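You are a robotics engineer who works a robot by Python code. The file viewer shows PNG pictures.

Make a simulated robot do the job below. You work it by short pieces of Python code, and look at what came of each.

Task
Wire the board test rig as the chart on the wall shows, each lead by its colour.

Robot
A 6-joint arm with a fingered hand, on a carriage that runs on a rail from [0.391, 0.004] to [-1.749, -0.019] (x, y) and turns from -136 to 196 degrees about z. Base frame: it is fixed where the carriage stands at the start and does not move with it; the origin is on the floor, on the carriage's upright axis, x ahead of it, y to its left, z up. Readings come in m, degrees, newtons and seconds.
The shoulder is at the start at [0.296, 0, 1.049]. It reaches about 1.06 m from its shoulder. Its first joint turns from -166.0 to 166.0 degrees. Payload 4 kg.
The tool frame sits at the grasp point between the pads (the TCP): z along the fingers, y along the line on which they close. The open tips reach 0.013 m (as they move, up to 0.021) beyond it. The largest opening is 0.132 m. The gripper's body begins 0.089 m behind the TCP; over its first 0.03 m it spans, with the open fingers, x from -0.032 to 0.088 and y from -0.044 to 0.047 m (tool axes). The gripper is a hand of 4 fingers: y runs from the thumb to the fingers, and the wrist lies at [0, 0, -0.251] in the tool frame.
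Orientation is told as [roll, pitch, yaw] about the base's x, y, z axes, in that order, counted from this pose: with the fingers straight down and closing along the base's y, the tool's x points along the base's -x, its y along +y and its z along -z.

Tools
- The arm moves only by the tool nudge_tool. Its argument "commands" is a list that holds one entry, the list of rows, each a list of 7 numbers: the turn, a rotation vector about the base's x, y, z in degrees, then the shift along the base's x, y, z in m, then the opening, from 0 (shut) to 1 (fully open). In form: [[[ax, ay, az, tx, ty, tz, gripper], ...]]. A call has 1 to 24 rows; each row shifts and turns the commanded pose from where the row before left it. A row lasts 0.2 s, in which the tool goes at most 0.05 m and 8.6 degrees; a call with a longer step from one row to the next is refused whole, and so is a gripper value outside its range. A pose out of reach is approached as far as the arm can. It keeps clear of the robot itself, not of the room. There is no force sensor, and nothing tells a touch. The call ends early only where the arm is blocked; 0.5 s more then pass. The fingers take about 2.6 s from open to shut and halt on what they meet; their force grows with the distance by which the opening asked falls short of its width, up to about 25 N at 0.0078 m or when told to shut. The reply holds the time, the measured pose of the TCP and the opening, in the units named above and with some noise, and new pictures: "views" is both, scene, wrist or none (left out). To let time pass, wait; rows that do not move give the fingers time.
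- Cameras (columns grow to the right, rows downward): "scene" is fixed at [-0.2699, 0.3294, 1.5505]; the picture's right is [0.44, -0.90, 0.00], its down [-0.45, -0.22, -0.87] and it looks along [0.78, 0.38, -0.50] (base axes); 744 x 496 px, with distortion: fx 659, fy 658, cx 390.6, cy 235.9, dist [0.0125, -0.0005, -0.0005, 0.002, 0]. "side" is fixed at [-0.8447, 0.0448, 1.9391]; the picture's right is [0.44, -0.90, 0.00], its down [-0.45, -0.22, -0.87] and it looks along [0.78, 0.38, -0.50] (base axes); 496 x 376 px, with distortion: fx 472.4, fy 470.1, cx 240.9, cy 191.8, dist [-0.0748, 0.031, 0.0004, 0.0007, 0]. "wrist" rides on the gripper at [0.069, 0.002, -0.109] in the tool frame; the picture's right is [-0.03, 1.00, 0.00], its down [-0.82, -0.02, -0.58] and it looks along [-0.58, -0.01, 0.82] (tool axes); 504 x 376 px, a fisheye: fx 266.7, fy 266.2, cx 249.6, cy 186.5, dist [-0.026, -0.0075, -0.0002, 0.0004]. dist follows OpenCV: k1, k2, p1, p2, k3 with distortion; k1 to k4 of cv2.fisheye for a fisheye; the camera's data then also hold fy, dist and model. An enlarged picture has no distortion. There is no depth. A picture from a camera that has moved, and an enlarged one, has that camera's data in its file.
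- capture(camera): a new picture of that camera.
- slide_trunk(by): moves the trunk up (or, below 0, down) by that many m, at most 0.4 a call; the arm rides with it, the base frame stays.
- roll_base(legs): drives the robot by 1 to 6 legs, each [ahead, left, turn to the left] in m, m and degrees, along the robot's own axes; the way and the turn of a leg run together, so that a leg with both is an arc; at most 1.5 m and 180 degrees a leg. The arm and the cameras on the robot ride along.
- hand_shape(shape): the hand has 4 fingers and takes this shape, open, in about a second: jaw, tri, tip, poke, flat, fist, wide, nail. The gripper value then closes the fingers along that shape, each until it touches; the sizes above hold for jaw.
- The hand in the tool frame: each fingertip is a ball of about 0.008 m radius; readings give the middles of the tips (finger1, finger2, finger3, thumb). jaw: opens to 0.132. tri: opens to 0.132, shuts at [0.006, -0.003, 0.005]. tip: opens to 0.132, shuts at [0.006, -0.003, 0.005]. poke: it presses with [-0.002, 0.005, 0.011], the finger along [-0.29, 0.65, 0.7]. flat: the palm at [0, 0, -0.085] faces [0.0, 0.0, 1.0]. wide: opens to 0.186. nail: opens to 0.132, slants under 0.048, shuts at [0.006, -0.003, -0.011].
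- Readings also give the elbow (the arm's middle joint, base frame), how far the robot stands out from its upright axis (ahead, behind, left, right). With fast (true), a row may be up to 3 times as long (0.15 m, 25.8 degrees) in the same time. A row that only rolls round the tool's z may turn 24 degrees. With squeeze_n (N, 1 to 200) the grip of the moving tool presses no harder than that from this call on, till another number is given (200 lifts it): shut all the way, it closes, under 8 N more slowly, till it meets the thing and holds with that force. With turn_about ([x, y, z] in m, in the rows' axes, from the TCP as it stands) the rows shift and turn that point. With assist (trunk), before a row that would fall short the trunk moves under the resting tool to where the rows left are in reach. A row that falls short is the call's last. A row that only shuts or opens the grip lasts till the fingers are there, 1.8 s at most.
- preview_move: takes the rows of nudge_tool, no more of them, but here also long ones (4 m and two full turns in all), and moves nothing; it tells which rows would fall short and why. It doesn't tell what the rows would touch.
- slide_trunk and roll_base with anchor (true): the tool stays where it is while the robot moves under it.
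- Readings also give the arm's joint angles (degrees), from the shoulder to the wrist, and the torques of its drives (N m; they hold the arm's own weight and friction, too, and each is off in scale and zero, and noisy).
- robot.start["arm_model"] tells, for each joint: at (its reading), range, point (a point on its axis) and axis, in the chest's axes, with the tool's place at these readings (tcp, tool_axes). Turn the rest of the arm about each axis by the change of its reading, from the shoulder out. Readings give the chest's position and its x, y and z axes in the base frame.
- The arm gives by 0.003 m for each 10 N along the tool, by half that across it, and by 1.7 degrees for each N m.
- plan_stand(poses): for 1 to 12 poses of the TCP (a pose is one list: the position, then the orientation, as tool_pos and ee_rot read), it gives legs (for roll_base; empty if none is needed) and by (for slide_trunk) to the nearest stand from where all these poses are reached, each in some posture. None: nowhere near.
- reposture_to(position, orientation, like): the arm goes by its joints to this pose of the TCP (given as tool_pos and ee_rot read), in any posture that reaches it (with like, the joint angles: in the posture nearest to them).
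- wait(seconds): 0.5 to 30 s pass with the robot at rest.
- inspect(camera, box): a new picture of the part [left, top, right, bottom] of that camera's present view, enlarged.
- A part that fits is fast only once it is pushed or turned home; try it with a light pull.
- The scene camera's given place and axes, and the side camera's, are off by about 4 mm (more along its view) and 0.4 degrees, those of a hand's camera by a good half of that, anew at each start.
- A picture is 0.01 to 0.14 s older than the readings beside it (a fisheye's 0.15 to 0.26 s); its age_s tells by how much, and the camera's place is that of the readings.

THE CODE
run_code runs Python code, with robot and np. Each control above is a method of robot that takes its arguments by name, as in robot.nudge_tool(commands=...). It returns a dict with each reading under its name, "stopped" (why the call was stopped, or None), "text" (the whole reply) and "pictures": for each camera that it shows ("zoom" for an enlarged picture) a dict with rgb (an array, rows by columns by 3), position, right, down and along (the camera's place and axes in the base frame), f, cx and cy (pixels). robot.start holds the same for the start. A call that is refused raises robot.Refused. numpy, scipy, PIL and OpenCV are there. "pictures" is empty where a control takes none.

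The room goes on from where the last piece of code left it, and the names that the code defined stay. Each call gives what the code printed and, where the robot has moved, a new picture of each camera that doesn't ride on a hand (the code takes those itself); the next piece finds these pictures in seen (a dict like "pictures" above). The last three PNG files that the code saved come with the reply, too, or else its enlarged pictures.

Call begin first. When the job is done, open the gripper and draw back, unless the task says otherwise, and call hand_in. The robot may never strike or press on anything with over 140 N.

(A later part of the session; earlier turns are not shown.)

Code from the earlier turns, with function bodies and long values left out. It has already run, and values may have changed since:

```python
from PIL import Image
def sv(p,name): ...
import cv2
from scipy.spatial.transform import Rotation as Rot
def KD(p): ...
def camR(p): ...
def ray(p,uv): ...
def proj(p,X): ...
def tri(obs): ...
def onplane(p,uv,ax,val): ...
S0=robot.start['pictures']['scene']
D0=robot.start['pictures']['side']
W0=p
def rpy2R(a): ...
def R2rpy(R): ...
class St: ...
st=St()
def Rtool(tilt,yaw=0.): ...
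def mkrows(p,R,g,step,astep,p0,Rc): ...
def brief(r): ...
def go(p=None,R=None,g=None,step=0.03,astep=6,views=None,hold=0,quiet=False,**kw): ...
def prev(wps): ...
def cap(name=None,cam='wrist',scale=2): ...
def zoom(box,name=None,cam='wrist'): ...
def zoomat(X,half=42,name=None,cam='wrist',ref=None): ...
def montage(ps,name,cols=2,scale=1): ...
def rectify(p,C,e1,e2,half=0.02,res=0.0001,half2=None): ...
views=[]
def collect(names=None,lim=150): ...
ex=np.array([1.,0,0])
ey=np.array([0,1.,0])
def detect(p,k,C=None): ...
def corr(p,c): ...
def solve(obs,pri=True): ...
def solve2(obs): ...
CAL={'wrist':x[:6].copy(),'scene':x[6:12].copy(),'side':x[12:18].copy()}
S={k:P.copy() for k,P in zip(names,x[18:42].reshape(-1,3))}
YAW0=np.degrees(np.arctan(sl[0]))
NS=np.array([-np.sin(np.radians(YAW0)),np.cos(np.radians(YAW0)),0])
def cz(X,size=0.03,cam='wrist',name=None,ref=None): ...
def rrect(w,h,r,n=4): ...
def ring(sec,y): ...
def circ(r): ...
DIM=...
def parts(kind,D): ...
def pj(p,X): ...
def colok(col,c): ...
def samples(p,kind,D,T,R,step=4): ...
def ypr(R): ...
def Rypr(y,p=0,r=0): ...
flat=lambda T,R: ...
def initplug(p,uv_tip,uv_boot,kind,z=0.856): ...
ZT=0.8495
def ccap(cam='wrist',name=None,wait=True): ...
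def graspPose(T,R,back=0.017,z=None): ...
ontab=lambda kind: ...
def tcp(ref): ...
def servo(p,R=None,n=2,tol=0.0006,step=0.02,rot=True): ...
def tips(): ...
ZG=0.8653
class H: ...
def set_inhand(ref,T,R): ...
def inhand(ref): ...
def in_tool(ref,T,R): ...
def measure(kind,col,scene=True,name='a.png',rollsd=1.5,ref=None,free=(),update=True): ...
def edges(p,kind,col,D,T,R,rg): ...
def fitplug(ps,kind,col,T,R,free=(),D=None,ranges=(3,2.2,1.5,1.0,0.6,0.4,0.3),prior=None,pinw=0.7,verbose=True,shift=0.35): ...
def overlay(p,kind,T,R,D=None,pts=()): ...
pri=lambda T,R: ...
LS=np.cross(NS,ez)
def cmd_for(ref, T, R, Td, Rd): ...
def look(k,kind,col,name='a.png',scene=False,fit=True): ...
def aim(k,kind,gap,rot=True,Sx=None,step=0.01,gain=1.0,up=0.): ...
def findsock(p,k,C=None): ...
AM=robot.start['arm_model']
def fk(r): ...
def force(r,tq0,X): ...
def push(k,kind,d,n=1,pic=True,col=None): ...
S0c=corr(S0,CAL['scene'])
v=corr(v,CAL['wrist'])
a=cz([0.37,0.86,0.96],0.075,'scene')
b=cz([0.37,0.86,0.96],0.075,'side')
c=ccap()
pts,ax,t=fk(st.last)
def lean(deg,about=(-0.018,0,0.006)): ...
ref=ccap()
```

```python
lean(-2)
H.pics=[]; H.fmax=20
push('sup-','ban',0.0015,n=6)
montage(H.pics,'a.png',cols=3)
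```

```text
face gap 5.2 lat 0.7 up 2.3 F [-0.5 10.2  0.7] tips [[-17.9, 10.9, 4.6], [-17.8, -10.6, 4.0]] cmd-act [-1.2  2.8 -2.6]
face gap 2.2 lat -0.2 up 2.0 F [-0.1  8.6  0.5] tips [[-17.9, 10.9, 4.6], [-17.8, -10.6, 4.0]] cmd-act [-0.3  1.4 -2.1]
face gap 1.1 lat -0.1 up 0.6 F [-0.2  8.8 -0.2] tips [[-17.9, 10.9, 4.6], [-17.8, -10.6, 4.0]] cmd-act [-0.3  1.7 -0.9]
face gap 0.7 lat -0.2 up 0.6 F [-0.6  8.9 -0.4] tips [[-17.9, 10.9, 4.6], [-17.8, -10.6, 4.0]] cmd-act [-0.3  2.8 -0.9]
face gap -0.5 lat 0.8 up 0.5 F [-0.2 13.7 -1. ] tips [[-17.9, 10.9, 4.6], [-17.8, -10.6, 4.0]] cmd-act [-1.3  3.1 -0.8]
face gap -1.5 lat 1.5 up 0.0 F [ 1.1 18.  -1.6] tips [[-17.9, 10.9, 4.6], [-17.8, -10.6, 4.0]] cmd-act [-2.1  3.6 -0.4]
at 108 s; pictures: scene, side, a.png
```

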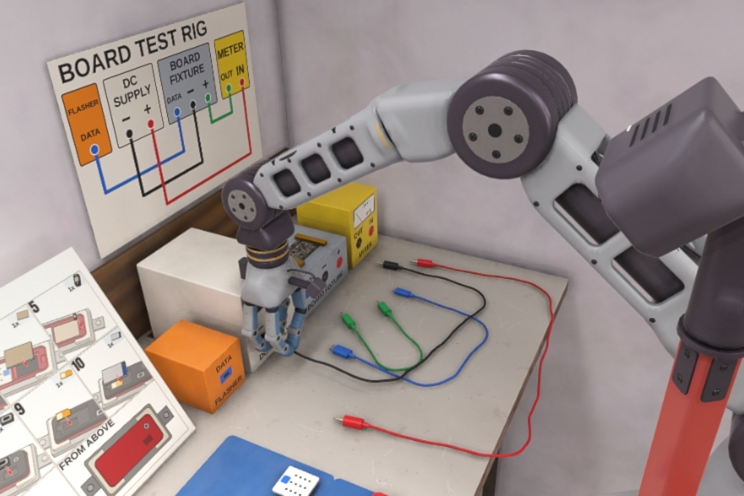

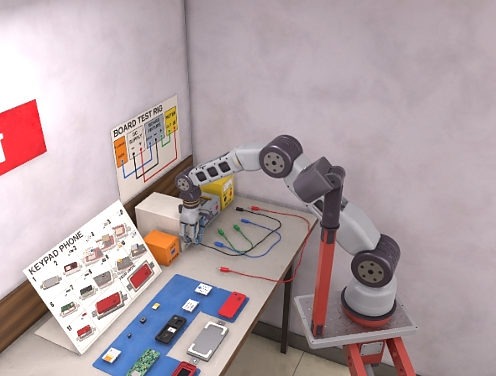

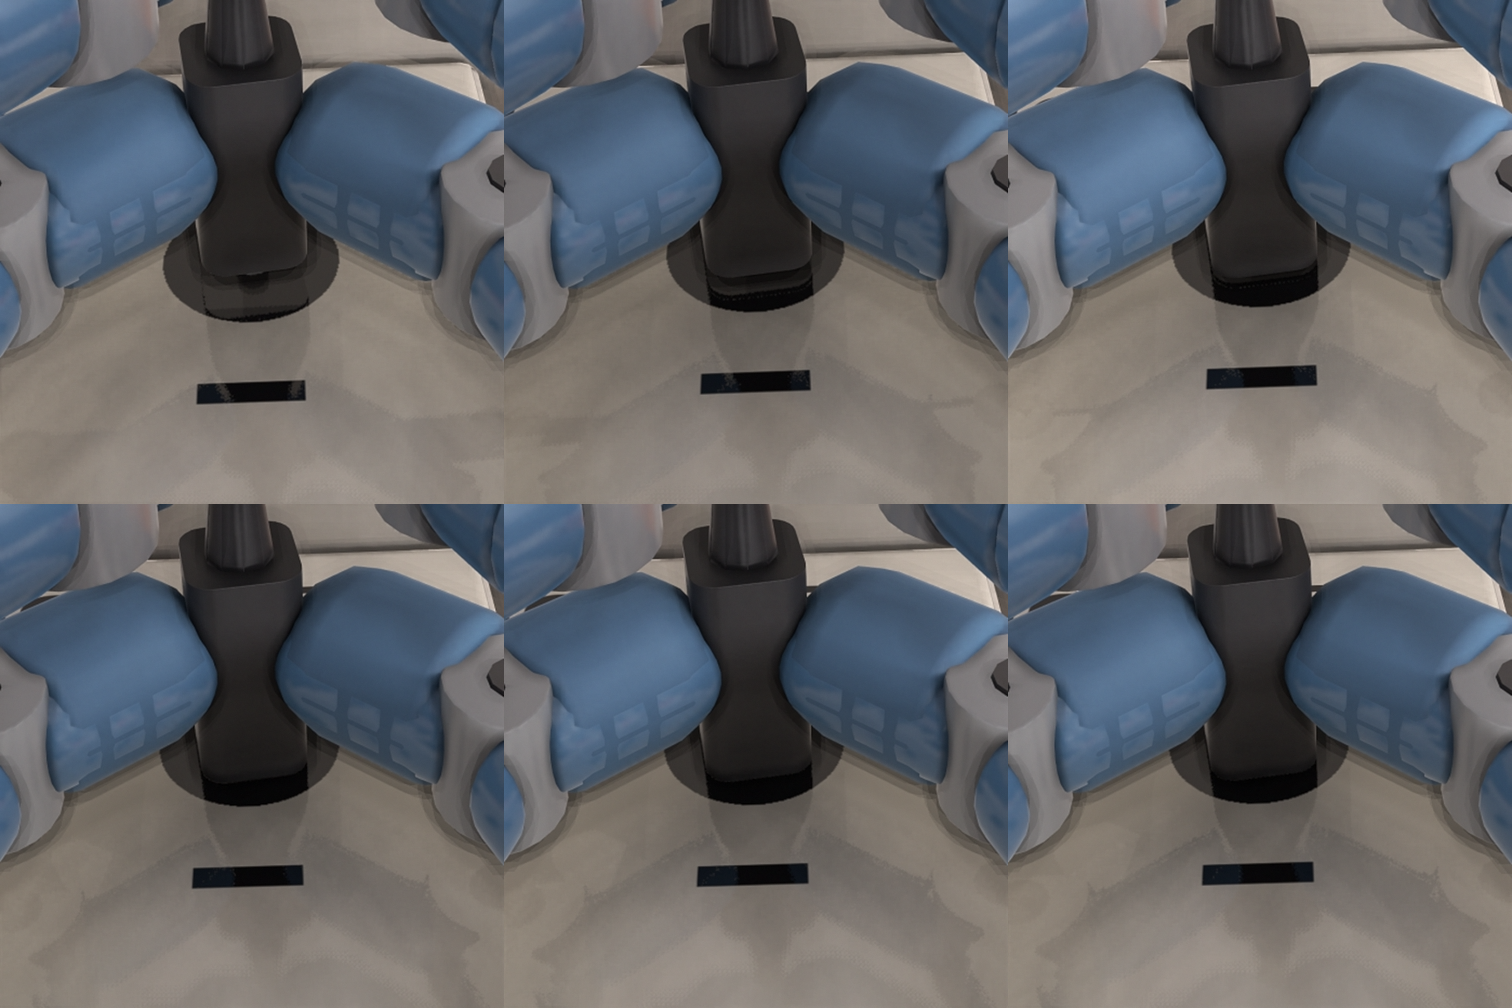

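```python
H.pics=[]; H.fmax=99
push('sup-','ban',-0.003,n=1)
for i in range(5):
    F=push('sup-','ban',-0.001,n=1)
    if F[1]<-1.5: break
montage(H.pics,'a.png',cols=3)
```

```text
face gap -0.6 lat 0.2 up 1.5 F [ 1.  12.1 -0.7] tips [[-17.9, 10.9, 4.6], [-17.8, -10.6, 4.0]] cmd-act [-0.7  1.6 -1.7]
face gap 0.5 lat -0.3 up 0.3 F [ 0.2  8.2 -0.3] tips [[-17.9, 10.9, 4.6], [-17.8, -10.6, 4.0]] cmd-act [-0.1  1.7 -0.4]
face gap 0.6 lat -0.3 up 0.3 F [ 0.   7.6 -0.1] tips [[-17.9, 10.9, 4.6], [-17.8, -10.6, 4.0]] cmd-act [-0.2  0.7 -0.5]
face gap 0.7 lat -0.3 up 0.4 F [0.7 5.4 0.1] tips [[-17.9, 10.9, 4.6], [-17.8, -10.6, 4.0]] cmd-act [-0.2 -0.1 -0.5]
face gap 0.4 lat 0.2 up 1.4 F [-0.2  1.1  2. ] tips [[-18.2, 11.5, 5.1], [-17.8, -10.6, 4.0]] cmd-act [-0.7 -1.4 -1.5]
face gap 0.4 lat 0.2 up 1.3 F [-0.1  0.7  0.6] tips [[-17.6, 11.6, 3.7], [-17.8, -10.6, 4.0]] cmd-act [-0.6 -2.4 -1.4]
at 114 s; pictures: scene, side, a.png
```

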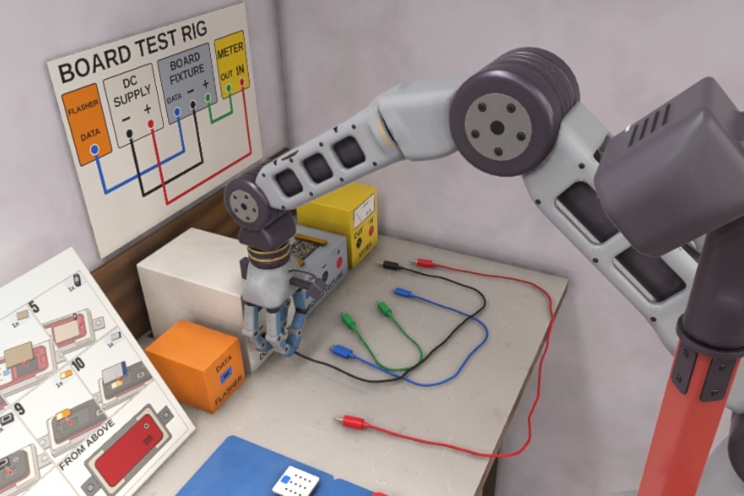

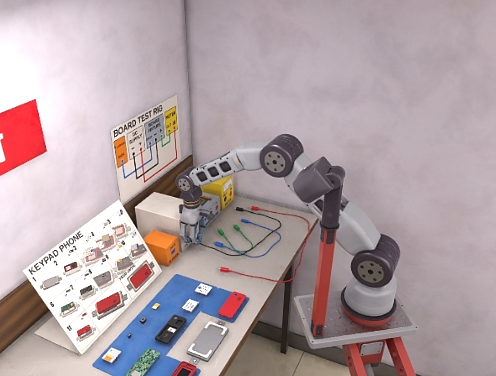

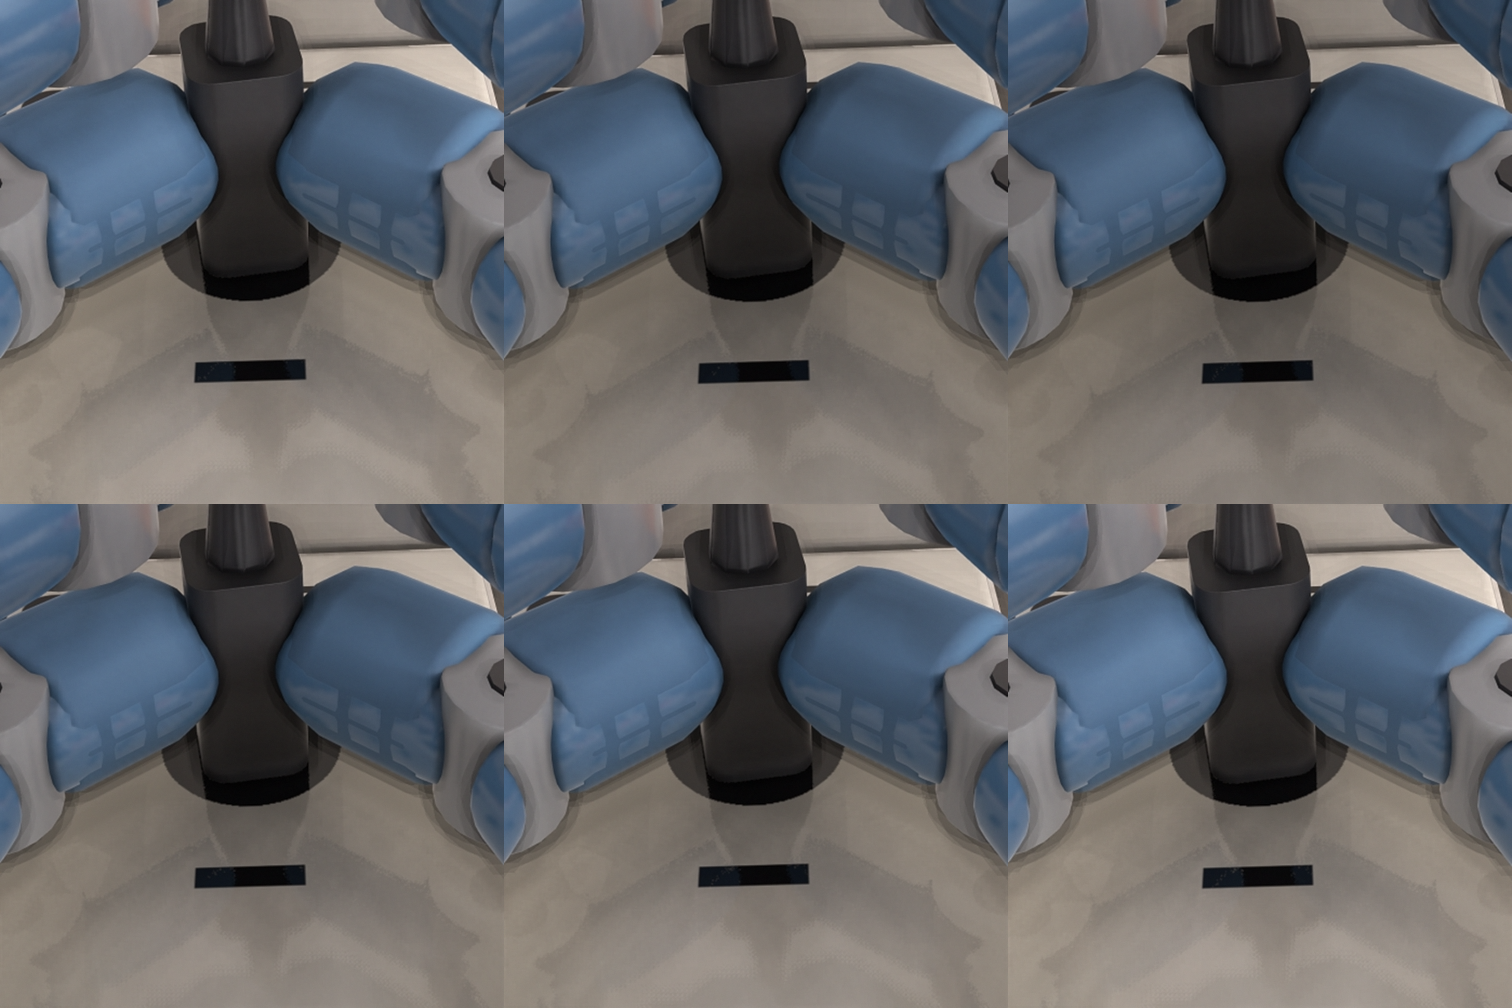

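```python
H.pics=[]
nb=0
for i in range(3):
    F=push('sup-','ban',-0.0008,n=1); nb+=1
    if F[1]<-1.5: break
push('sup-','ban',0.0008*nb+0.0008,n=1)
def release(g=0.19):
    go(g=g,hold=4,quiet=True); ref=ccap(); print('open',tips(),st.last['grip_width'])
    z=cz(inhand(ref)[0],0.03,ref=ref)
    go(st.p-0.008*NS+[0,0,0.03],step=0.008,quiet=True); go(st.p-0.03*NS+[0,0,0.04],step=0.02,quiet=True)
    return z
H.pics.append(release())
go([0.42,0.72,1.0],Rtool(0))
def check(k,kind,col,wrist=True):
    ps=[cz(S[k]-0.015*NS,0.03,'scene')]
    if wrist: ps.insert(0,cz(S[k]-0.015*NS,0.032,ref=ccap()))
    T,R,_=fitplug(ps,kind,col,S[k].copy(),Rypr(YAW0),pinw=0.0,ranges=(2,1.2,0.6,0.4,0.3))
    e=(T-S[k])*1000; print(k,'face gap',round(-e@NS,2),'lat',round(e@LS,2),'up',round(e[2],2))
    return ps
ps=check('sup-','ban','blk')
montage(H.pics,'a.png',cols=3); montage(ps,'b.png')
```

```text
face gap 0.1 lat -0.2 up 2.0 F [-1.  -2.9  1. ] tips [[-18.2, 10.3, 4.5], [-17.8, -10.6, 4.0]] cmd-act [-0.3 -3.5 -2. ]
face gap -0.0 lat -0.1 up 2.0 F [-0.4 -0.6  0.3] tips [[-18.3, 11.9, 3.4], [-17.8, -10.6, 4.0]] cmd-act [-0.3 -2.  -2. ]
open [[17.5, 21.7, 5.3], [-17.8, 20.4, 4.7], [-19.0, -21.4, 5.0], [18.1, -20.2, 5.4]] 0.0268
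t 121.3 pos [0.42, 0.7204, 1.0015] err [0.  0.4 1.5] rot [-0.2, -0.3, 89.9] w 0.0268 tq [0.37, -19.48, -0.66, -9.51, -0.05, -0.05, -0.09] 
T [0.3605 0.8707 0.8945] ypr [ 4.22  3.57 -1.23] n [42, 107] mad 0.054 shift [[-0.07, -0.38, -0.41]] {}
sup- face gap -1.92 lat -0.13 up 0.75
at 122 s; pictures: scene, side, a.png, b.png
```

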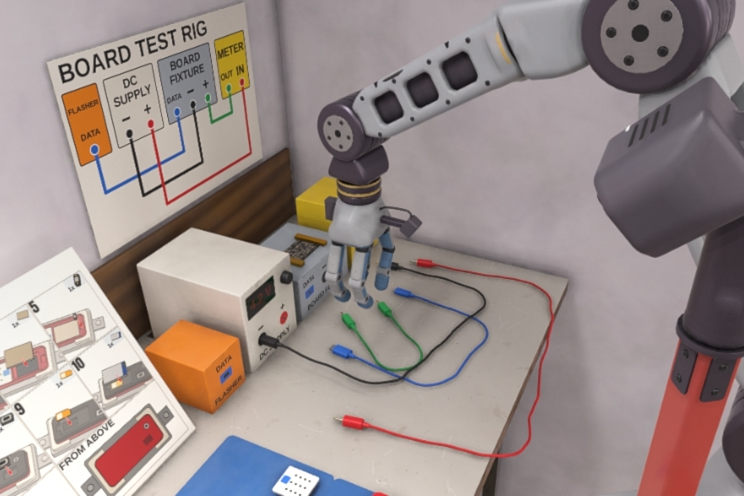

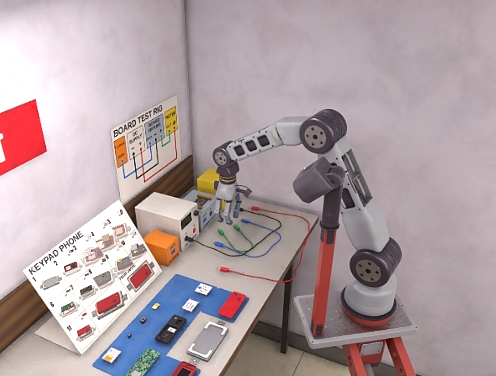

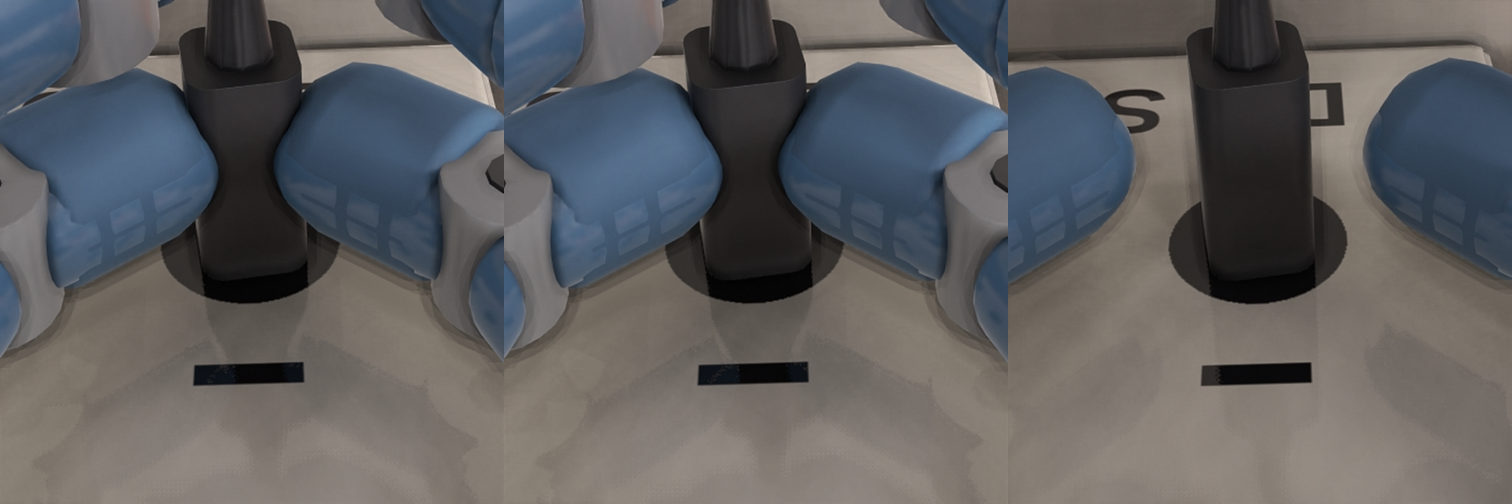

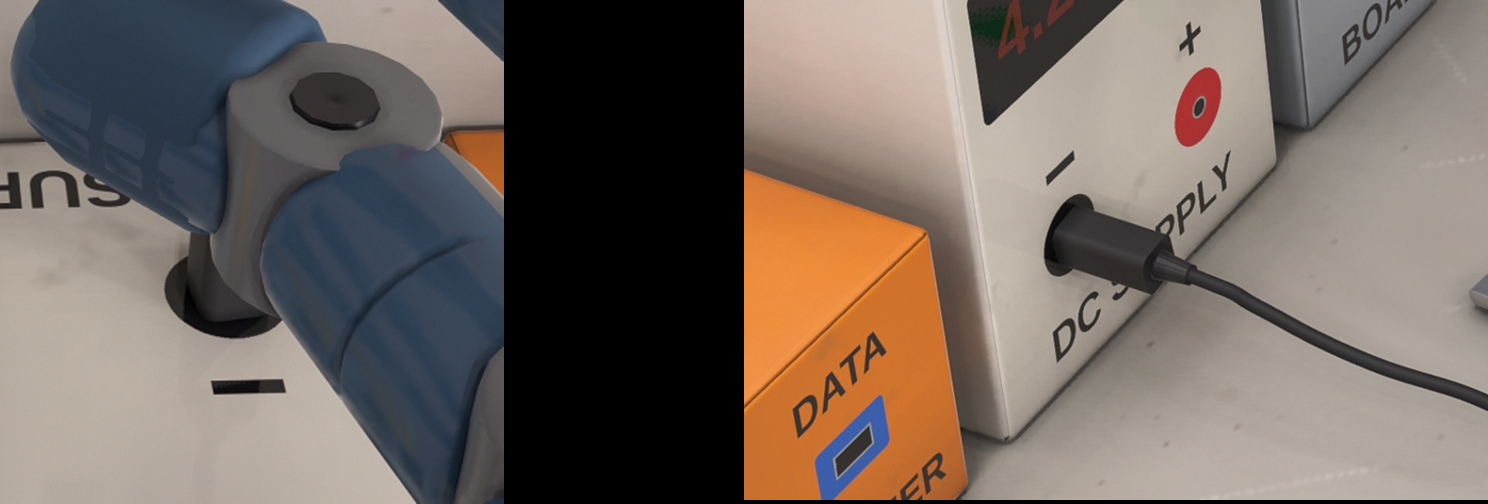

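```python
def topview(ref,name='a.png',z=0.853,C=(0.5,0.68),half=0.32,half2=0.22,res=0.0005):
    im,X=rectify(ref,[C[0],C[1],z],ex,-ey,half=half,half2=half2,res=res); im=im.copy()
    for xg in np.arange(0.2,0.81,0.05):
        u=int((xg-C[0]+half)/res); cv2.line(im,(u,0),(u,im.shape[0]),(255,255,255),1); cv2.putText(im,f'{xg:.2f}',(u+2,14),0,0.45,(255,255,0),1)
    for yg in np.arange(0.45,0.91,0.05):
        v=int((C[1]+half2-yg)/res); cv2.line(im,(0,v),(im.shape[1],v),(255,255,255),1); cv2.putText(im,f'{yg:.2f}',(2,v-2),0,0.45,(255,255,0),1)
    if name: Image.fromarray(im).save(name)
    return im
def overview():
    go([0.5,0.68,1.09],Rtool(-18),g=1.0,hold=3,quiet=True); ref=ccap(); topview(ref); return ref
prev([([0.5,0.68,1.09],Rtool(-18))])
ref=overview()
```

```text
every row is in reach
fingertips at the last pose, as now bent (base frame): [[0.479, 0.664, 1.092], [0.479, 0.698, 1.081], [0.521, 0.698, 1.081], [0.521, 0.664, 1.092]]
at 124 s; pictures: scene, side, a.png
```

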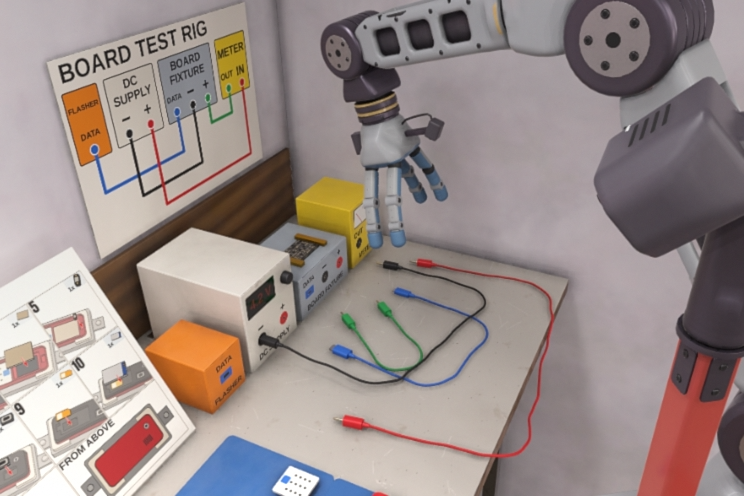

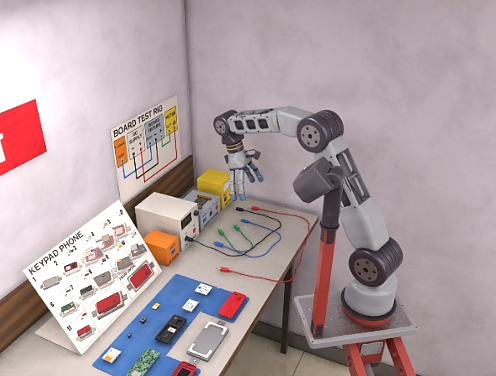

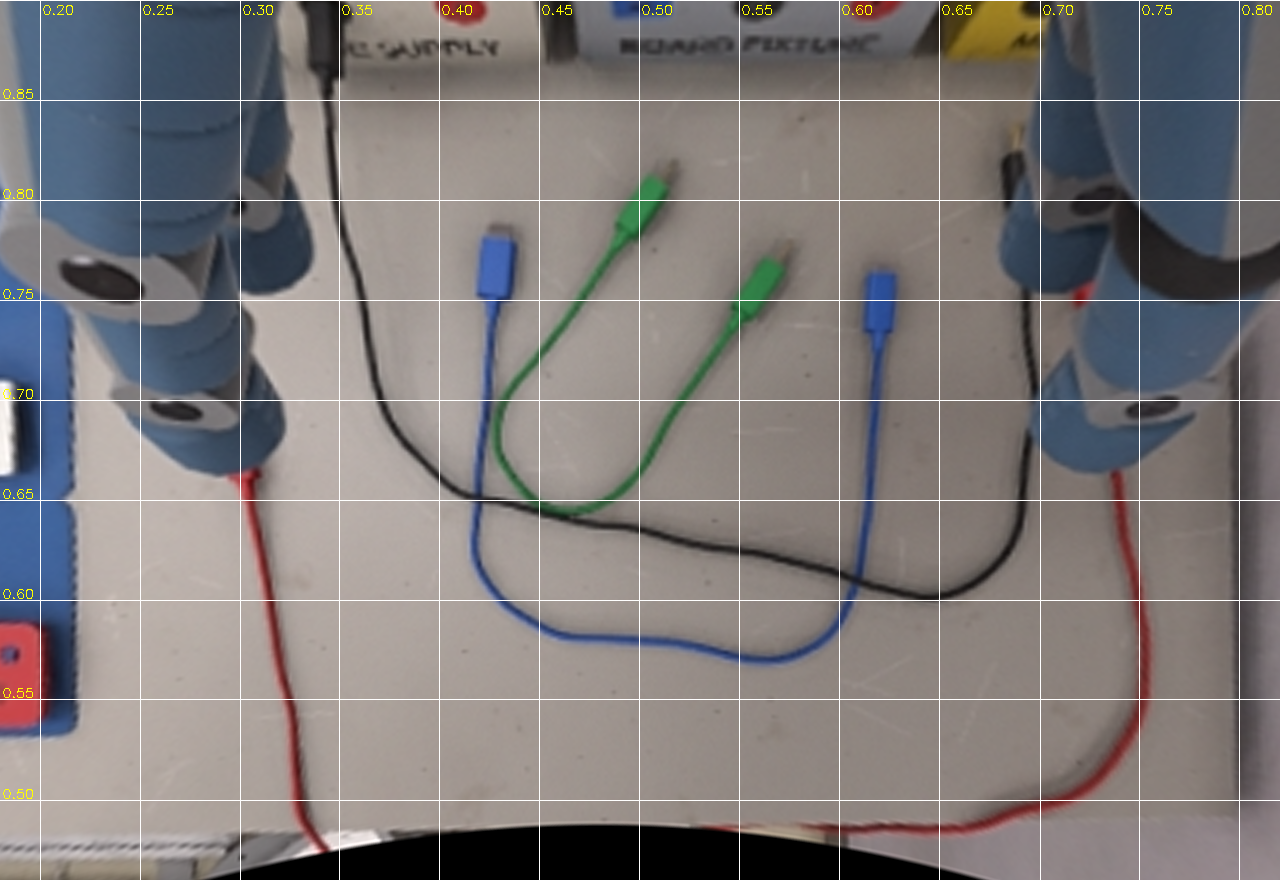

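```python
W0c=corr(W0,CAL['wrist']); D0c=corr(D0,CAL['side'])
for uv in [(180,155),(220,155),(270,154),(220,165)]: print('floor W0',uv,onplane(W0c,uv,2,0.0))
for uv in [(330,361),(300,349),(260,333)]: print('floor side',uv,onplane(D0c,uv,2,0.0))
go([0.66,0.72,0.97],Rtool(-5,0)); ref=ccap(name='c.png')
topview(ref,'a.png',z=0.856,C=(0.68,0.76),half=0.13,half2=0.13,res=0.00025)
b=cz([0.7,0.72,1.15],0.2,'scene',name='b.png')
```

```text
floor W0 (180, 155) [0.7906 0.0111 0.    ]
floor W0 (220, 155) [0.8009 0.241  0.    ]
floor W0 (270, 154) [0.8025 0.519  0.    ]
floor W0 (220, 165) [0.8656 0.2356 0.    ]
floor side (330, 361) [0.8058 0.3529 0.    ]
floor side (300, 349) [ 0.813   0.5175 -0.    ]
floor side (260, 333) [0.8223 0.7504 0.    ]
t 126.1 pos [0.662, 0.7221, 0.9717] err [2.  2.1 1.7] rot [0.1, 5.0, 89.8] w 0.1319 tq [0.68, -25.2, -0.61, -9.49, 0.01, 0.05, -0.14]
at 127 s; pictures: scene, side, c.png, a.png, b.png
```

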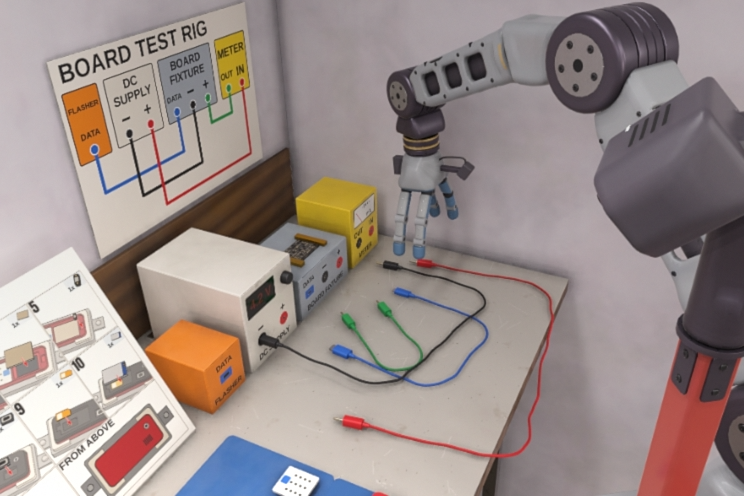

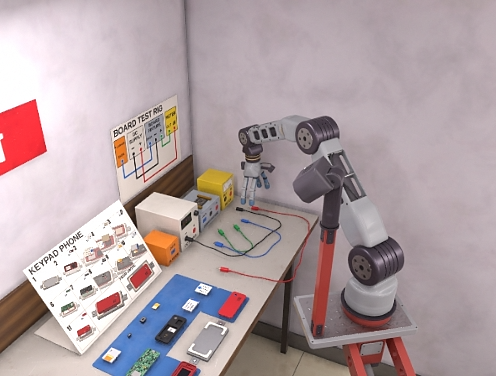

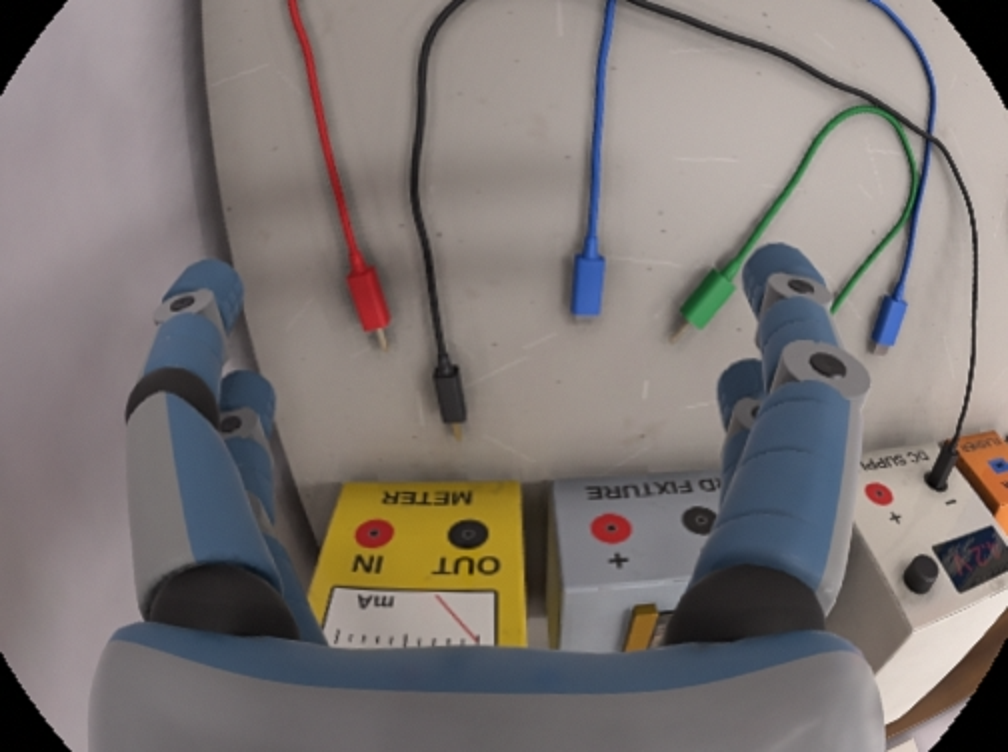

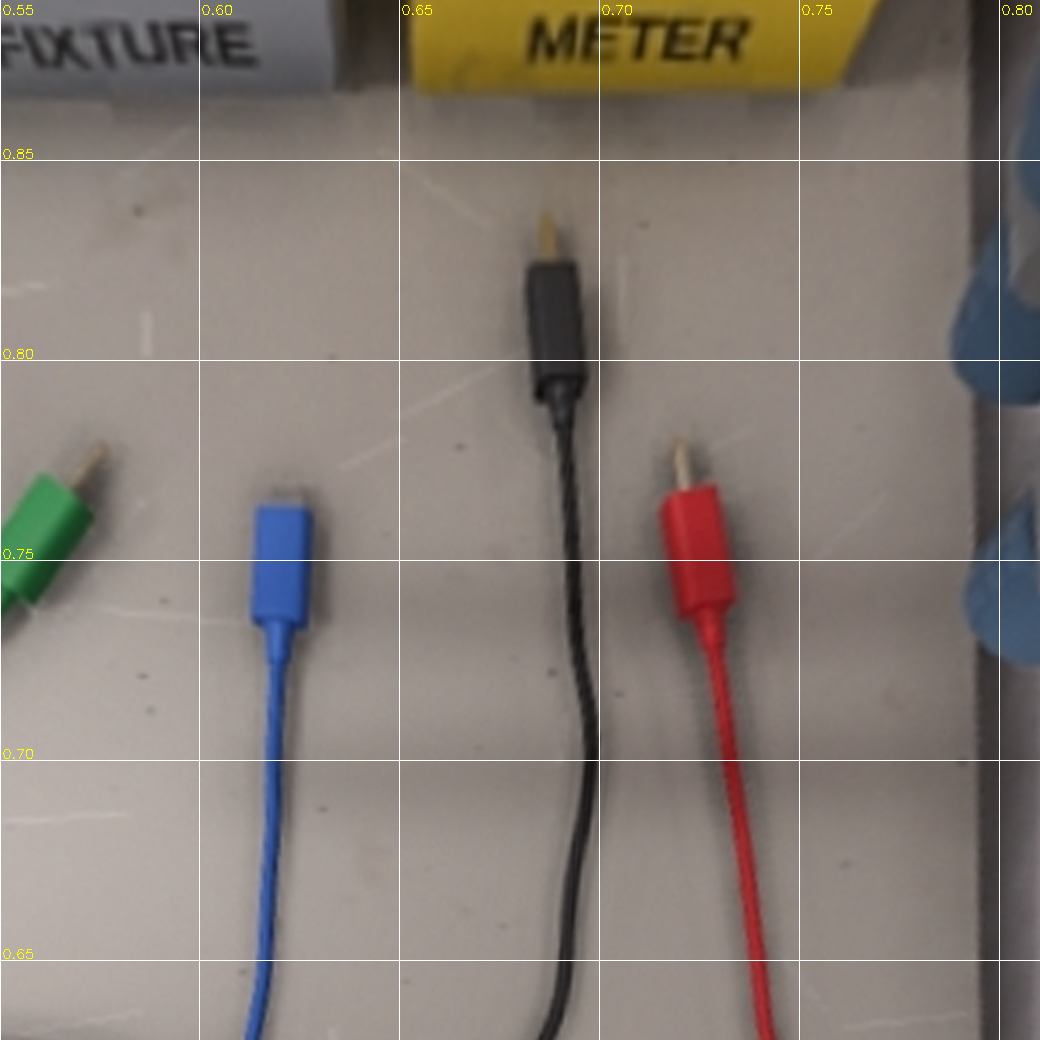

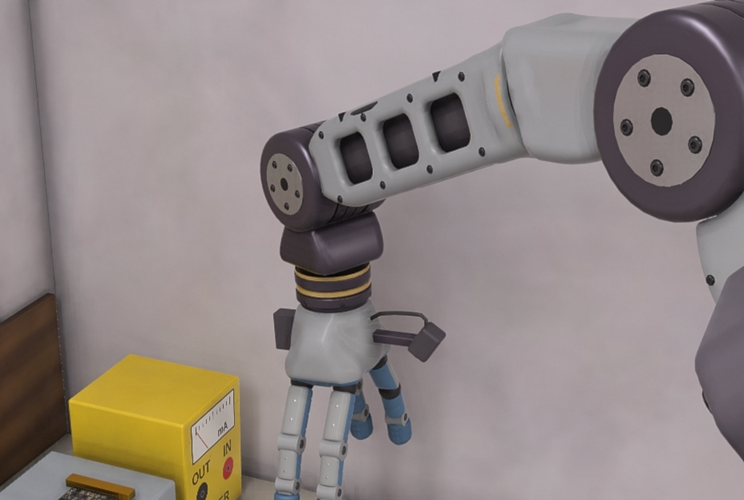

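```python
def ontab(kind): return lambda T,R: np.r_[Rot.from_matrix(R).as_euler('ZXY',degrees=True)[1:]/0.05,(T[2]-ZT-DIM[kind]['H']/2000)/0.00005]
def locate(kind,col,T,yaw,ref=None,name=None,ranges=(4,3,2,1.2,0.6,0.4)):
    ref=ref or ccap(); T=np.array([T[0],T[1],ZT+DIM[kind]['H']/2000]); R=Rypr(yaw)
    z=cz(T-0.012*R[:,1],0.036,ref=ref)
    T,R,_=fitplug([z],kind,col,T,R,prior=ontab(kind),ranges=ranges)
    H.loc=overlay(z,kind,T,R)
    if name: Image.fromarray(H.loc).save(name)
    return T,R
def gpose(T,R,back=0.018,pair='front',dyaw=0):
    yaw=ypr(R)[0]; c=T-Rypr(yaw)[:,1]*back; Rt=Rtool(0,yaw+dyaw)
    p=c-Rt@np.array([-0.018 if pair=='front' else 0.018,-0.0008,0]); p[2]=ZG
    return p,Rt
def descend(pg,Rg,C=None,name='a.png',extra=()):
    servo(pg+[0,0,0.018],Rg,n=1); ref=servo(pg+[0,0,0.005],Rg,n=2)
    tq=np.array(st.last['joint torques'])
    go(st.p+[0,0,pg[2]-tcp(ref)[0][2]],step=0.003,quiet=True); ref=ccap()
    print('down',tcp(ref)[0]-pg,'F',force(st.last,tq,pg),tips())
    z=cz(pg+[0,0,-0.008],0.05,ref=ref); s=cz(pg+[0,0,0.0],0.04,'scene')
    montage(list(extra)+[z,s],name,cols=2+len(extra)); H.tqd=tq
    return ref
Tb,Rb=locate('ban','blk',(0.6875,0.8235),5,ref=ref)
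pg,Rg_=gpose(Tb,Rb,0.014,'rear'); print(pg)
go(g=0.19,hold=2,quiet=True)
go(pg+[0,-0.01,0.07],Rg_); 
descend(pg,Rg_,extra=[H.loc])
```

```text
T [0.687  0.8208 0.8561] ypr [ 9.13  0.   -0.  ] n [91] mad 0.141 shift [] {}
[0.6856 0.8246 0.8653]
t 130.8 pos [0.6858, 0.8155, 0.9383] err [0.2 0.9 3. ] rot [-0.1, 0.0, 99.4] w 0.0254 tq [1.06, -29.5, -0.76, -9.81, 0.07, -0.11, -0.13] 
tcp [0.6852 0.8258 0.883 ] err mm [-0.4  1.1 -0.3] rpy [ 0.13  0.05 98.87] tq [0.83, -30.45, -0.77, -9.64, 0.02, -0.09, -0.13]
tcp [0.6855 0.8253 0.8693] err mm [-0.1  0.7 -1. ] rpy [ 0.11 -0.02 98.78] tq [0.83, -30.26, -0.67, -9.77, 0.01, -0.09, -0.14]
down [ 0.0003  0.0001 -0.0006] F [-0.1 -0.4 -0.5] [[16.9, 19.6, 5.2], [-18.7, 20.9, 4.6], [-17.8, -19.6, 5.2], [18.3, -21.3, 5.0]]
at 137 s; pictures: scene, side
```

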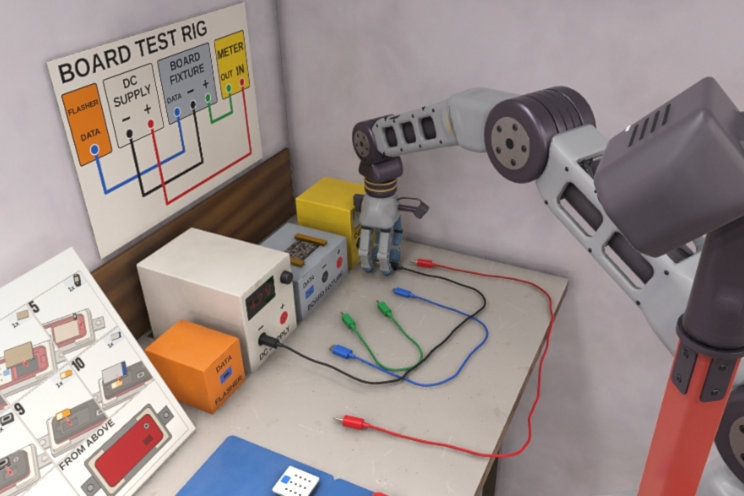

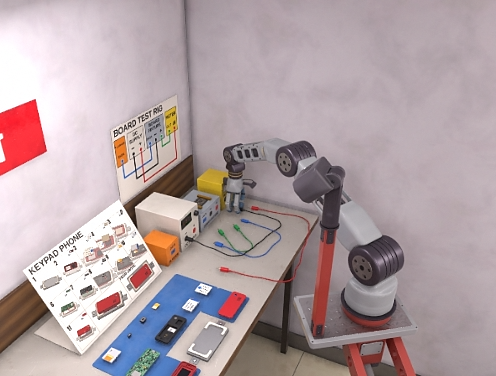

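```python
def montage(ps,name,cols=2,scale=1):
    ims=[p['rgb'] if isinstance(p,dict) else p for p in ps]
    rows=[ims[i:i+cols] for i in range(0,len(ims),cols)]
    W=max(sum(i.shape[1] for i in r) for r in rows); Hh=sum(max(i.shape[0] for i in r) for r in rows)
    M=np.zeros((Hh,W,3),np.uint8); y=0
    for r in rows:
        x0=0
        for i in r: M[y:y+i.shape[0],x0:x0+i.shape[1]]=i; x0+=i.shape[1]
        y+=max(i.shape[0] for i in r)
    im=Image.fromarray(M); scale=min(scale,1560/max(W,Hh))
    if scale!=1: im=im.resize((int(im.width*scale),int(im.height*scale)),Image.BICUBIC)
    im.save(name)
ref=ccap(); z=cz(pg+[0,0,-0.008],0.05,ref=ref); montage([H.loc,z],'a.png')
```

```text
at 137 s; pictures: scene, side, a.png
```

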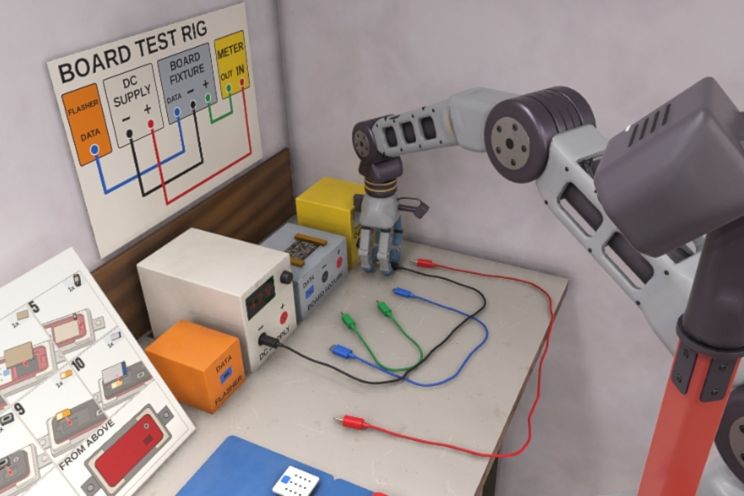

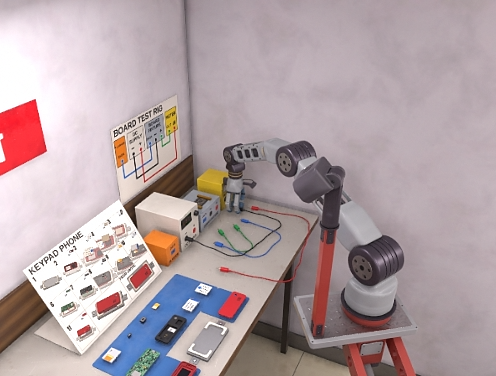

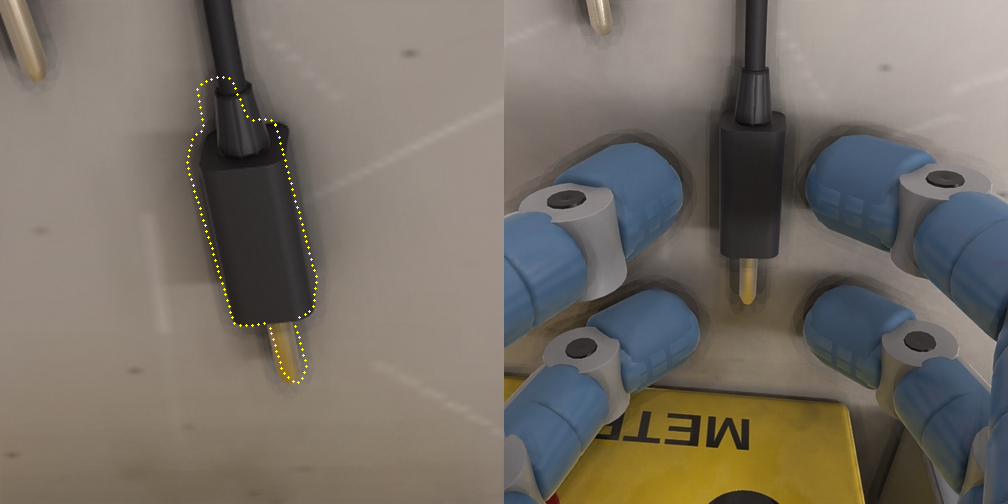

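```python
go(st.p+[-0.001,0,0.0005],quiet=True)
go(g=0.055,hold=3,quiet=True); ref=ccap(); print(tips()); z1=cz(pg+[0,0,-0.008],0.05,ref=ref)
go(st.p+[0,0,0.018],step=0.006,quiet=True)
go(st.p+[-0.007,-0.097,0],Rtool(0,7),step=0.01,quiet=True); ref=ccap(); z2=cz(tcp(ref)[0]+[0,0,-0.008],0.05,ref=ref)
montage([z1,z2,ref],'a.png',cols=3)
```

```text
[[17.6, 12.0, 5.6], [-17.5, 5.9, 2.1], [-17.8, -6.2, 1.3], [18.1, -11.4, 4.9]]
at 144 s; pictures: scene, side, a.png
```

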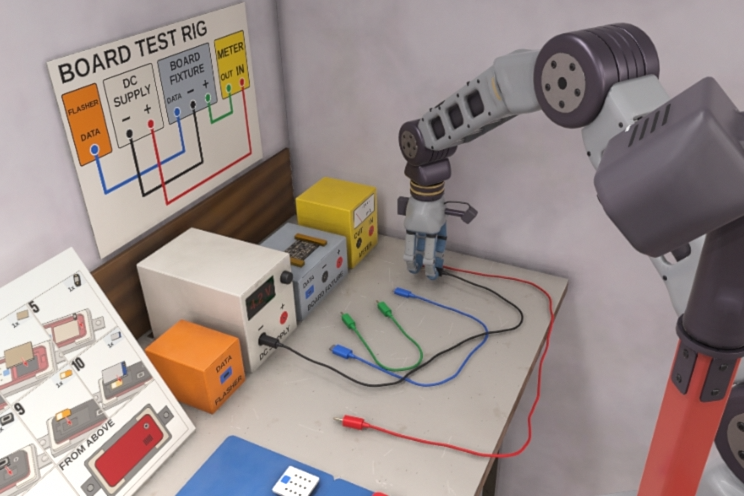

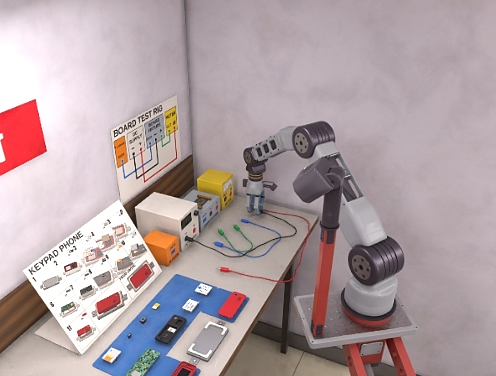

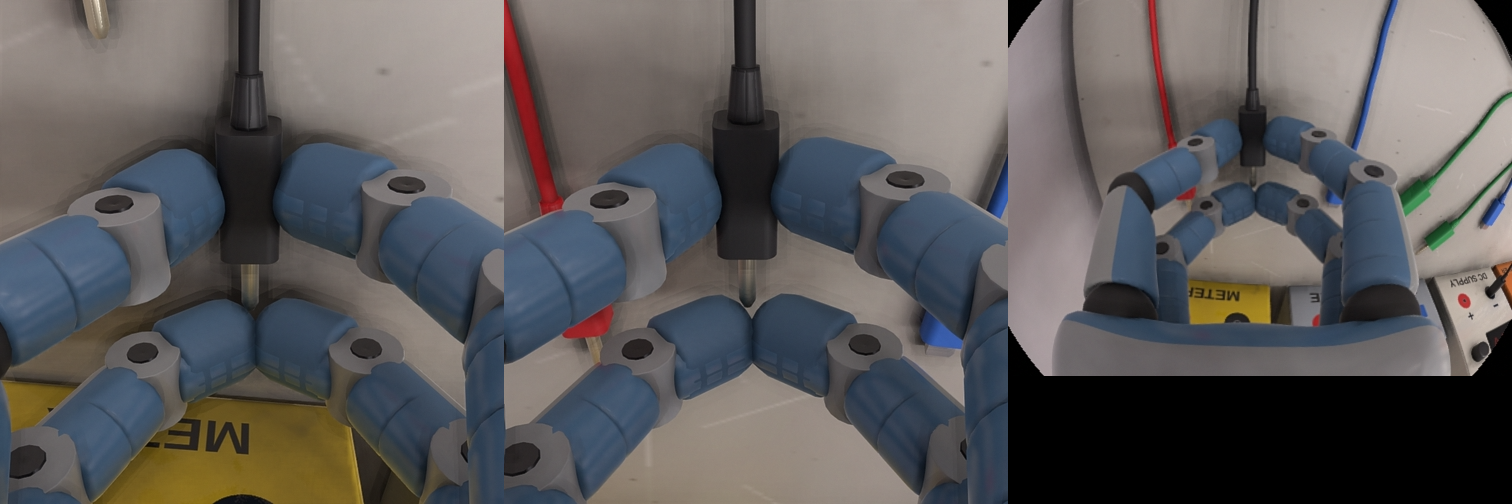

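```python
def setdown(g=0.17,dz=0.0008):
    ref=ccap(); q,_=tcp(ref); go(st.p+[0,0,ZG+dz+0.004-q[2]],step=0.006,quiet=True)
    ref=ccap(); q,_=tcp(ref); tq=np.array(st.last['joint torques']); go(st.p+[0,0,ZG+dz-q[2]],step=0.003,quiet=True)
    ref=ccap(); print('set',tcp(ref)[0],force(st.last,tq,q))
    go(g=g,hold=4,quiet=True); go(st.p+[0,0,0.03],step=0.008,quiet=True); go(st.p+[0,0,0.03],quiet=True)
setdown()
go([0.62,0.73,0.93],Rtool(0,-2),g=0.19,hold=1)
Tc,Rc_=locate('C','blu',(0.6206,0.7634),-2.7)
pg,Rg_=gpose(Tc,Rc_,0.017); print(pg)
descend(pg,Rg_,extra=[H.loc])
```

```text
set [0.6792 0.7299 0.8665] [-0.  -0.1 -0. ]
t 152.2 pos [0.6222, 0.7324, 0.9315] err [2.2 2.4 1.5] rot [-0.1, 0.1, 87.7] w 0.0248 tq [1.15, -24.0, -0.79, -9.34, 0.09, -0.02, -0.14] 
T [0.6198 0.7639 0.854 ] ypr [-2.72 -0.   -0.  ] n [221] mad 0.051 shift [] {}
[0.6173 0.729  0.8653]
tcp [0.6184 0.7268 0.8846] err mm [ 1.1 -2.2  1.3] rpy [ 0.02 -0.2  87.31] tq [0.93, -24.97, -0.79, -8.63, 0.02, -0.08, -0.11]
tcp [0.6177 0.7304 0.8684] err mm [ 0.4  1.4 -1.9] rpy [-0.   -0.24 87.36] tq [0.77, -25.05, -0.6, -8.51, 0.02, -0.09, -0.12]
down [ 0.0005 -0.0001  0.0003] F [ 0.  -0.   0.2] [[17.6, 21.9, 4.4], [-17.3, 21.3, 5.7], [-17.5, -19.9, 5.9], [17.4, -20.3, 4.5]]
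at 158 s; pictures: scene, side, a.png
```

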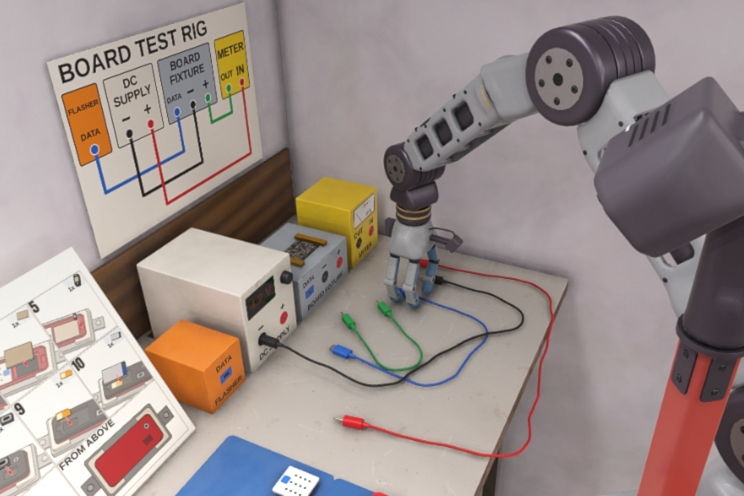

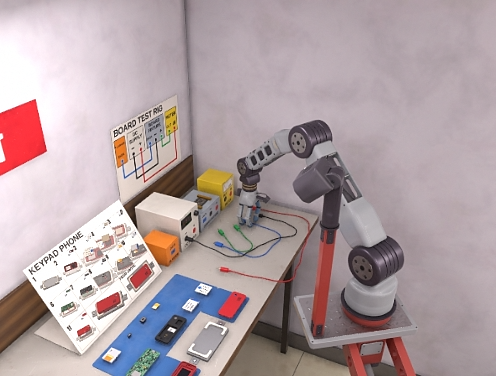

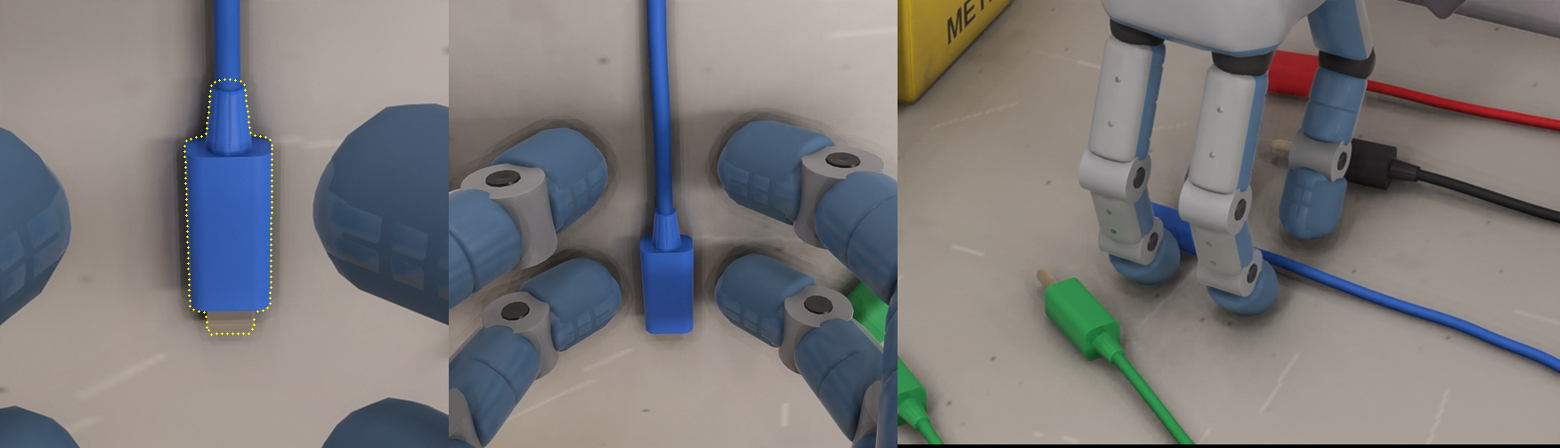

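```python
def touchdown(Fz=-1.0,n=4):
    for i in range(n):
        go(st.p+[0,0,-0.0006],quiet=True); ref=ccap(); F=force(st.last,H.tqd,tcp(ref)[0]); print(' z',tcp(ref)[0][2].round(4),F)
        if F[2]<Fz: break
    return ref
def grab(kind,col,T,R,lift=0.03,g=0.0):
    ref=ccap(); set_inhand(ref,T,R)
    go(g=g,hold=4,quiet=True); ref=ccap(); print('closed',tips()); z1=cz(T-0.012*R[:,1],0.032,ref=ref)
    go(st.p+[0,0,lift],step=0.006,quiet=True)
    T,R,ref,ims=measure(kind,col,scene=False,name=None)
    montage([z1]+ims+[ref],'a.png',cols=3)
    return T,R
touchdown()
T,R=grab('C','blu',Tc,Rc_,lift=0.015)
```

```text
z 0.8656 [ 0.1 -0.  -0. ]
 z 0.8648 [ 0.  -0.   0.1]
 z 0.8643 [-0.2 -0.2 -1.5]
closed [[17.5, 5.3, 6.5], [-18.3, 9.1, 4.0], [-17.9, -9.1, 2.5], [18.4, -2.2, 5.6]]
T [0.6202 0.7636 0.8655] ypr [-3.44 -0.52 -0.04] n [103] mad 0.04 shift [] {}
in tool [-33.71  -1.85  14.41] [-0.81 -0.85 -0.01] tips [[18.0, 5.3, 5.5], [-18.3, 9.1, 4.0], [-18.2, -8.6, 3.6], [18.1, -1.2, 4.8]]
at 166 s; pictures: scene, side, a.png
```

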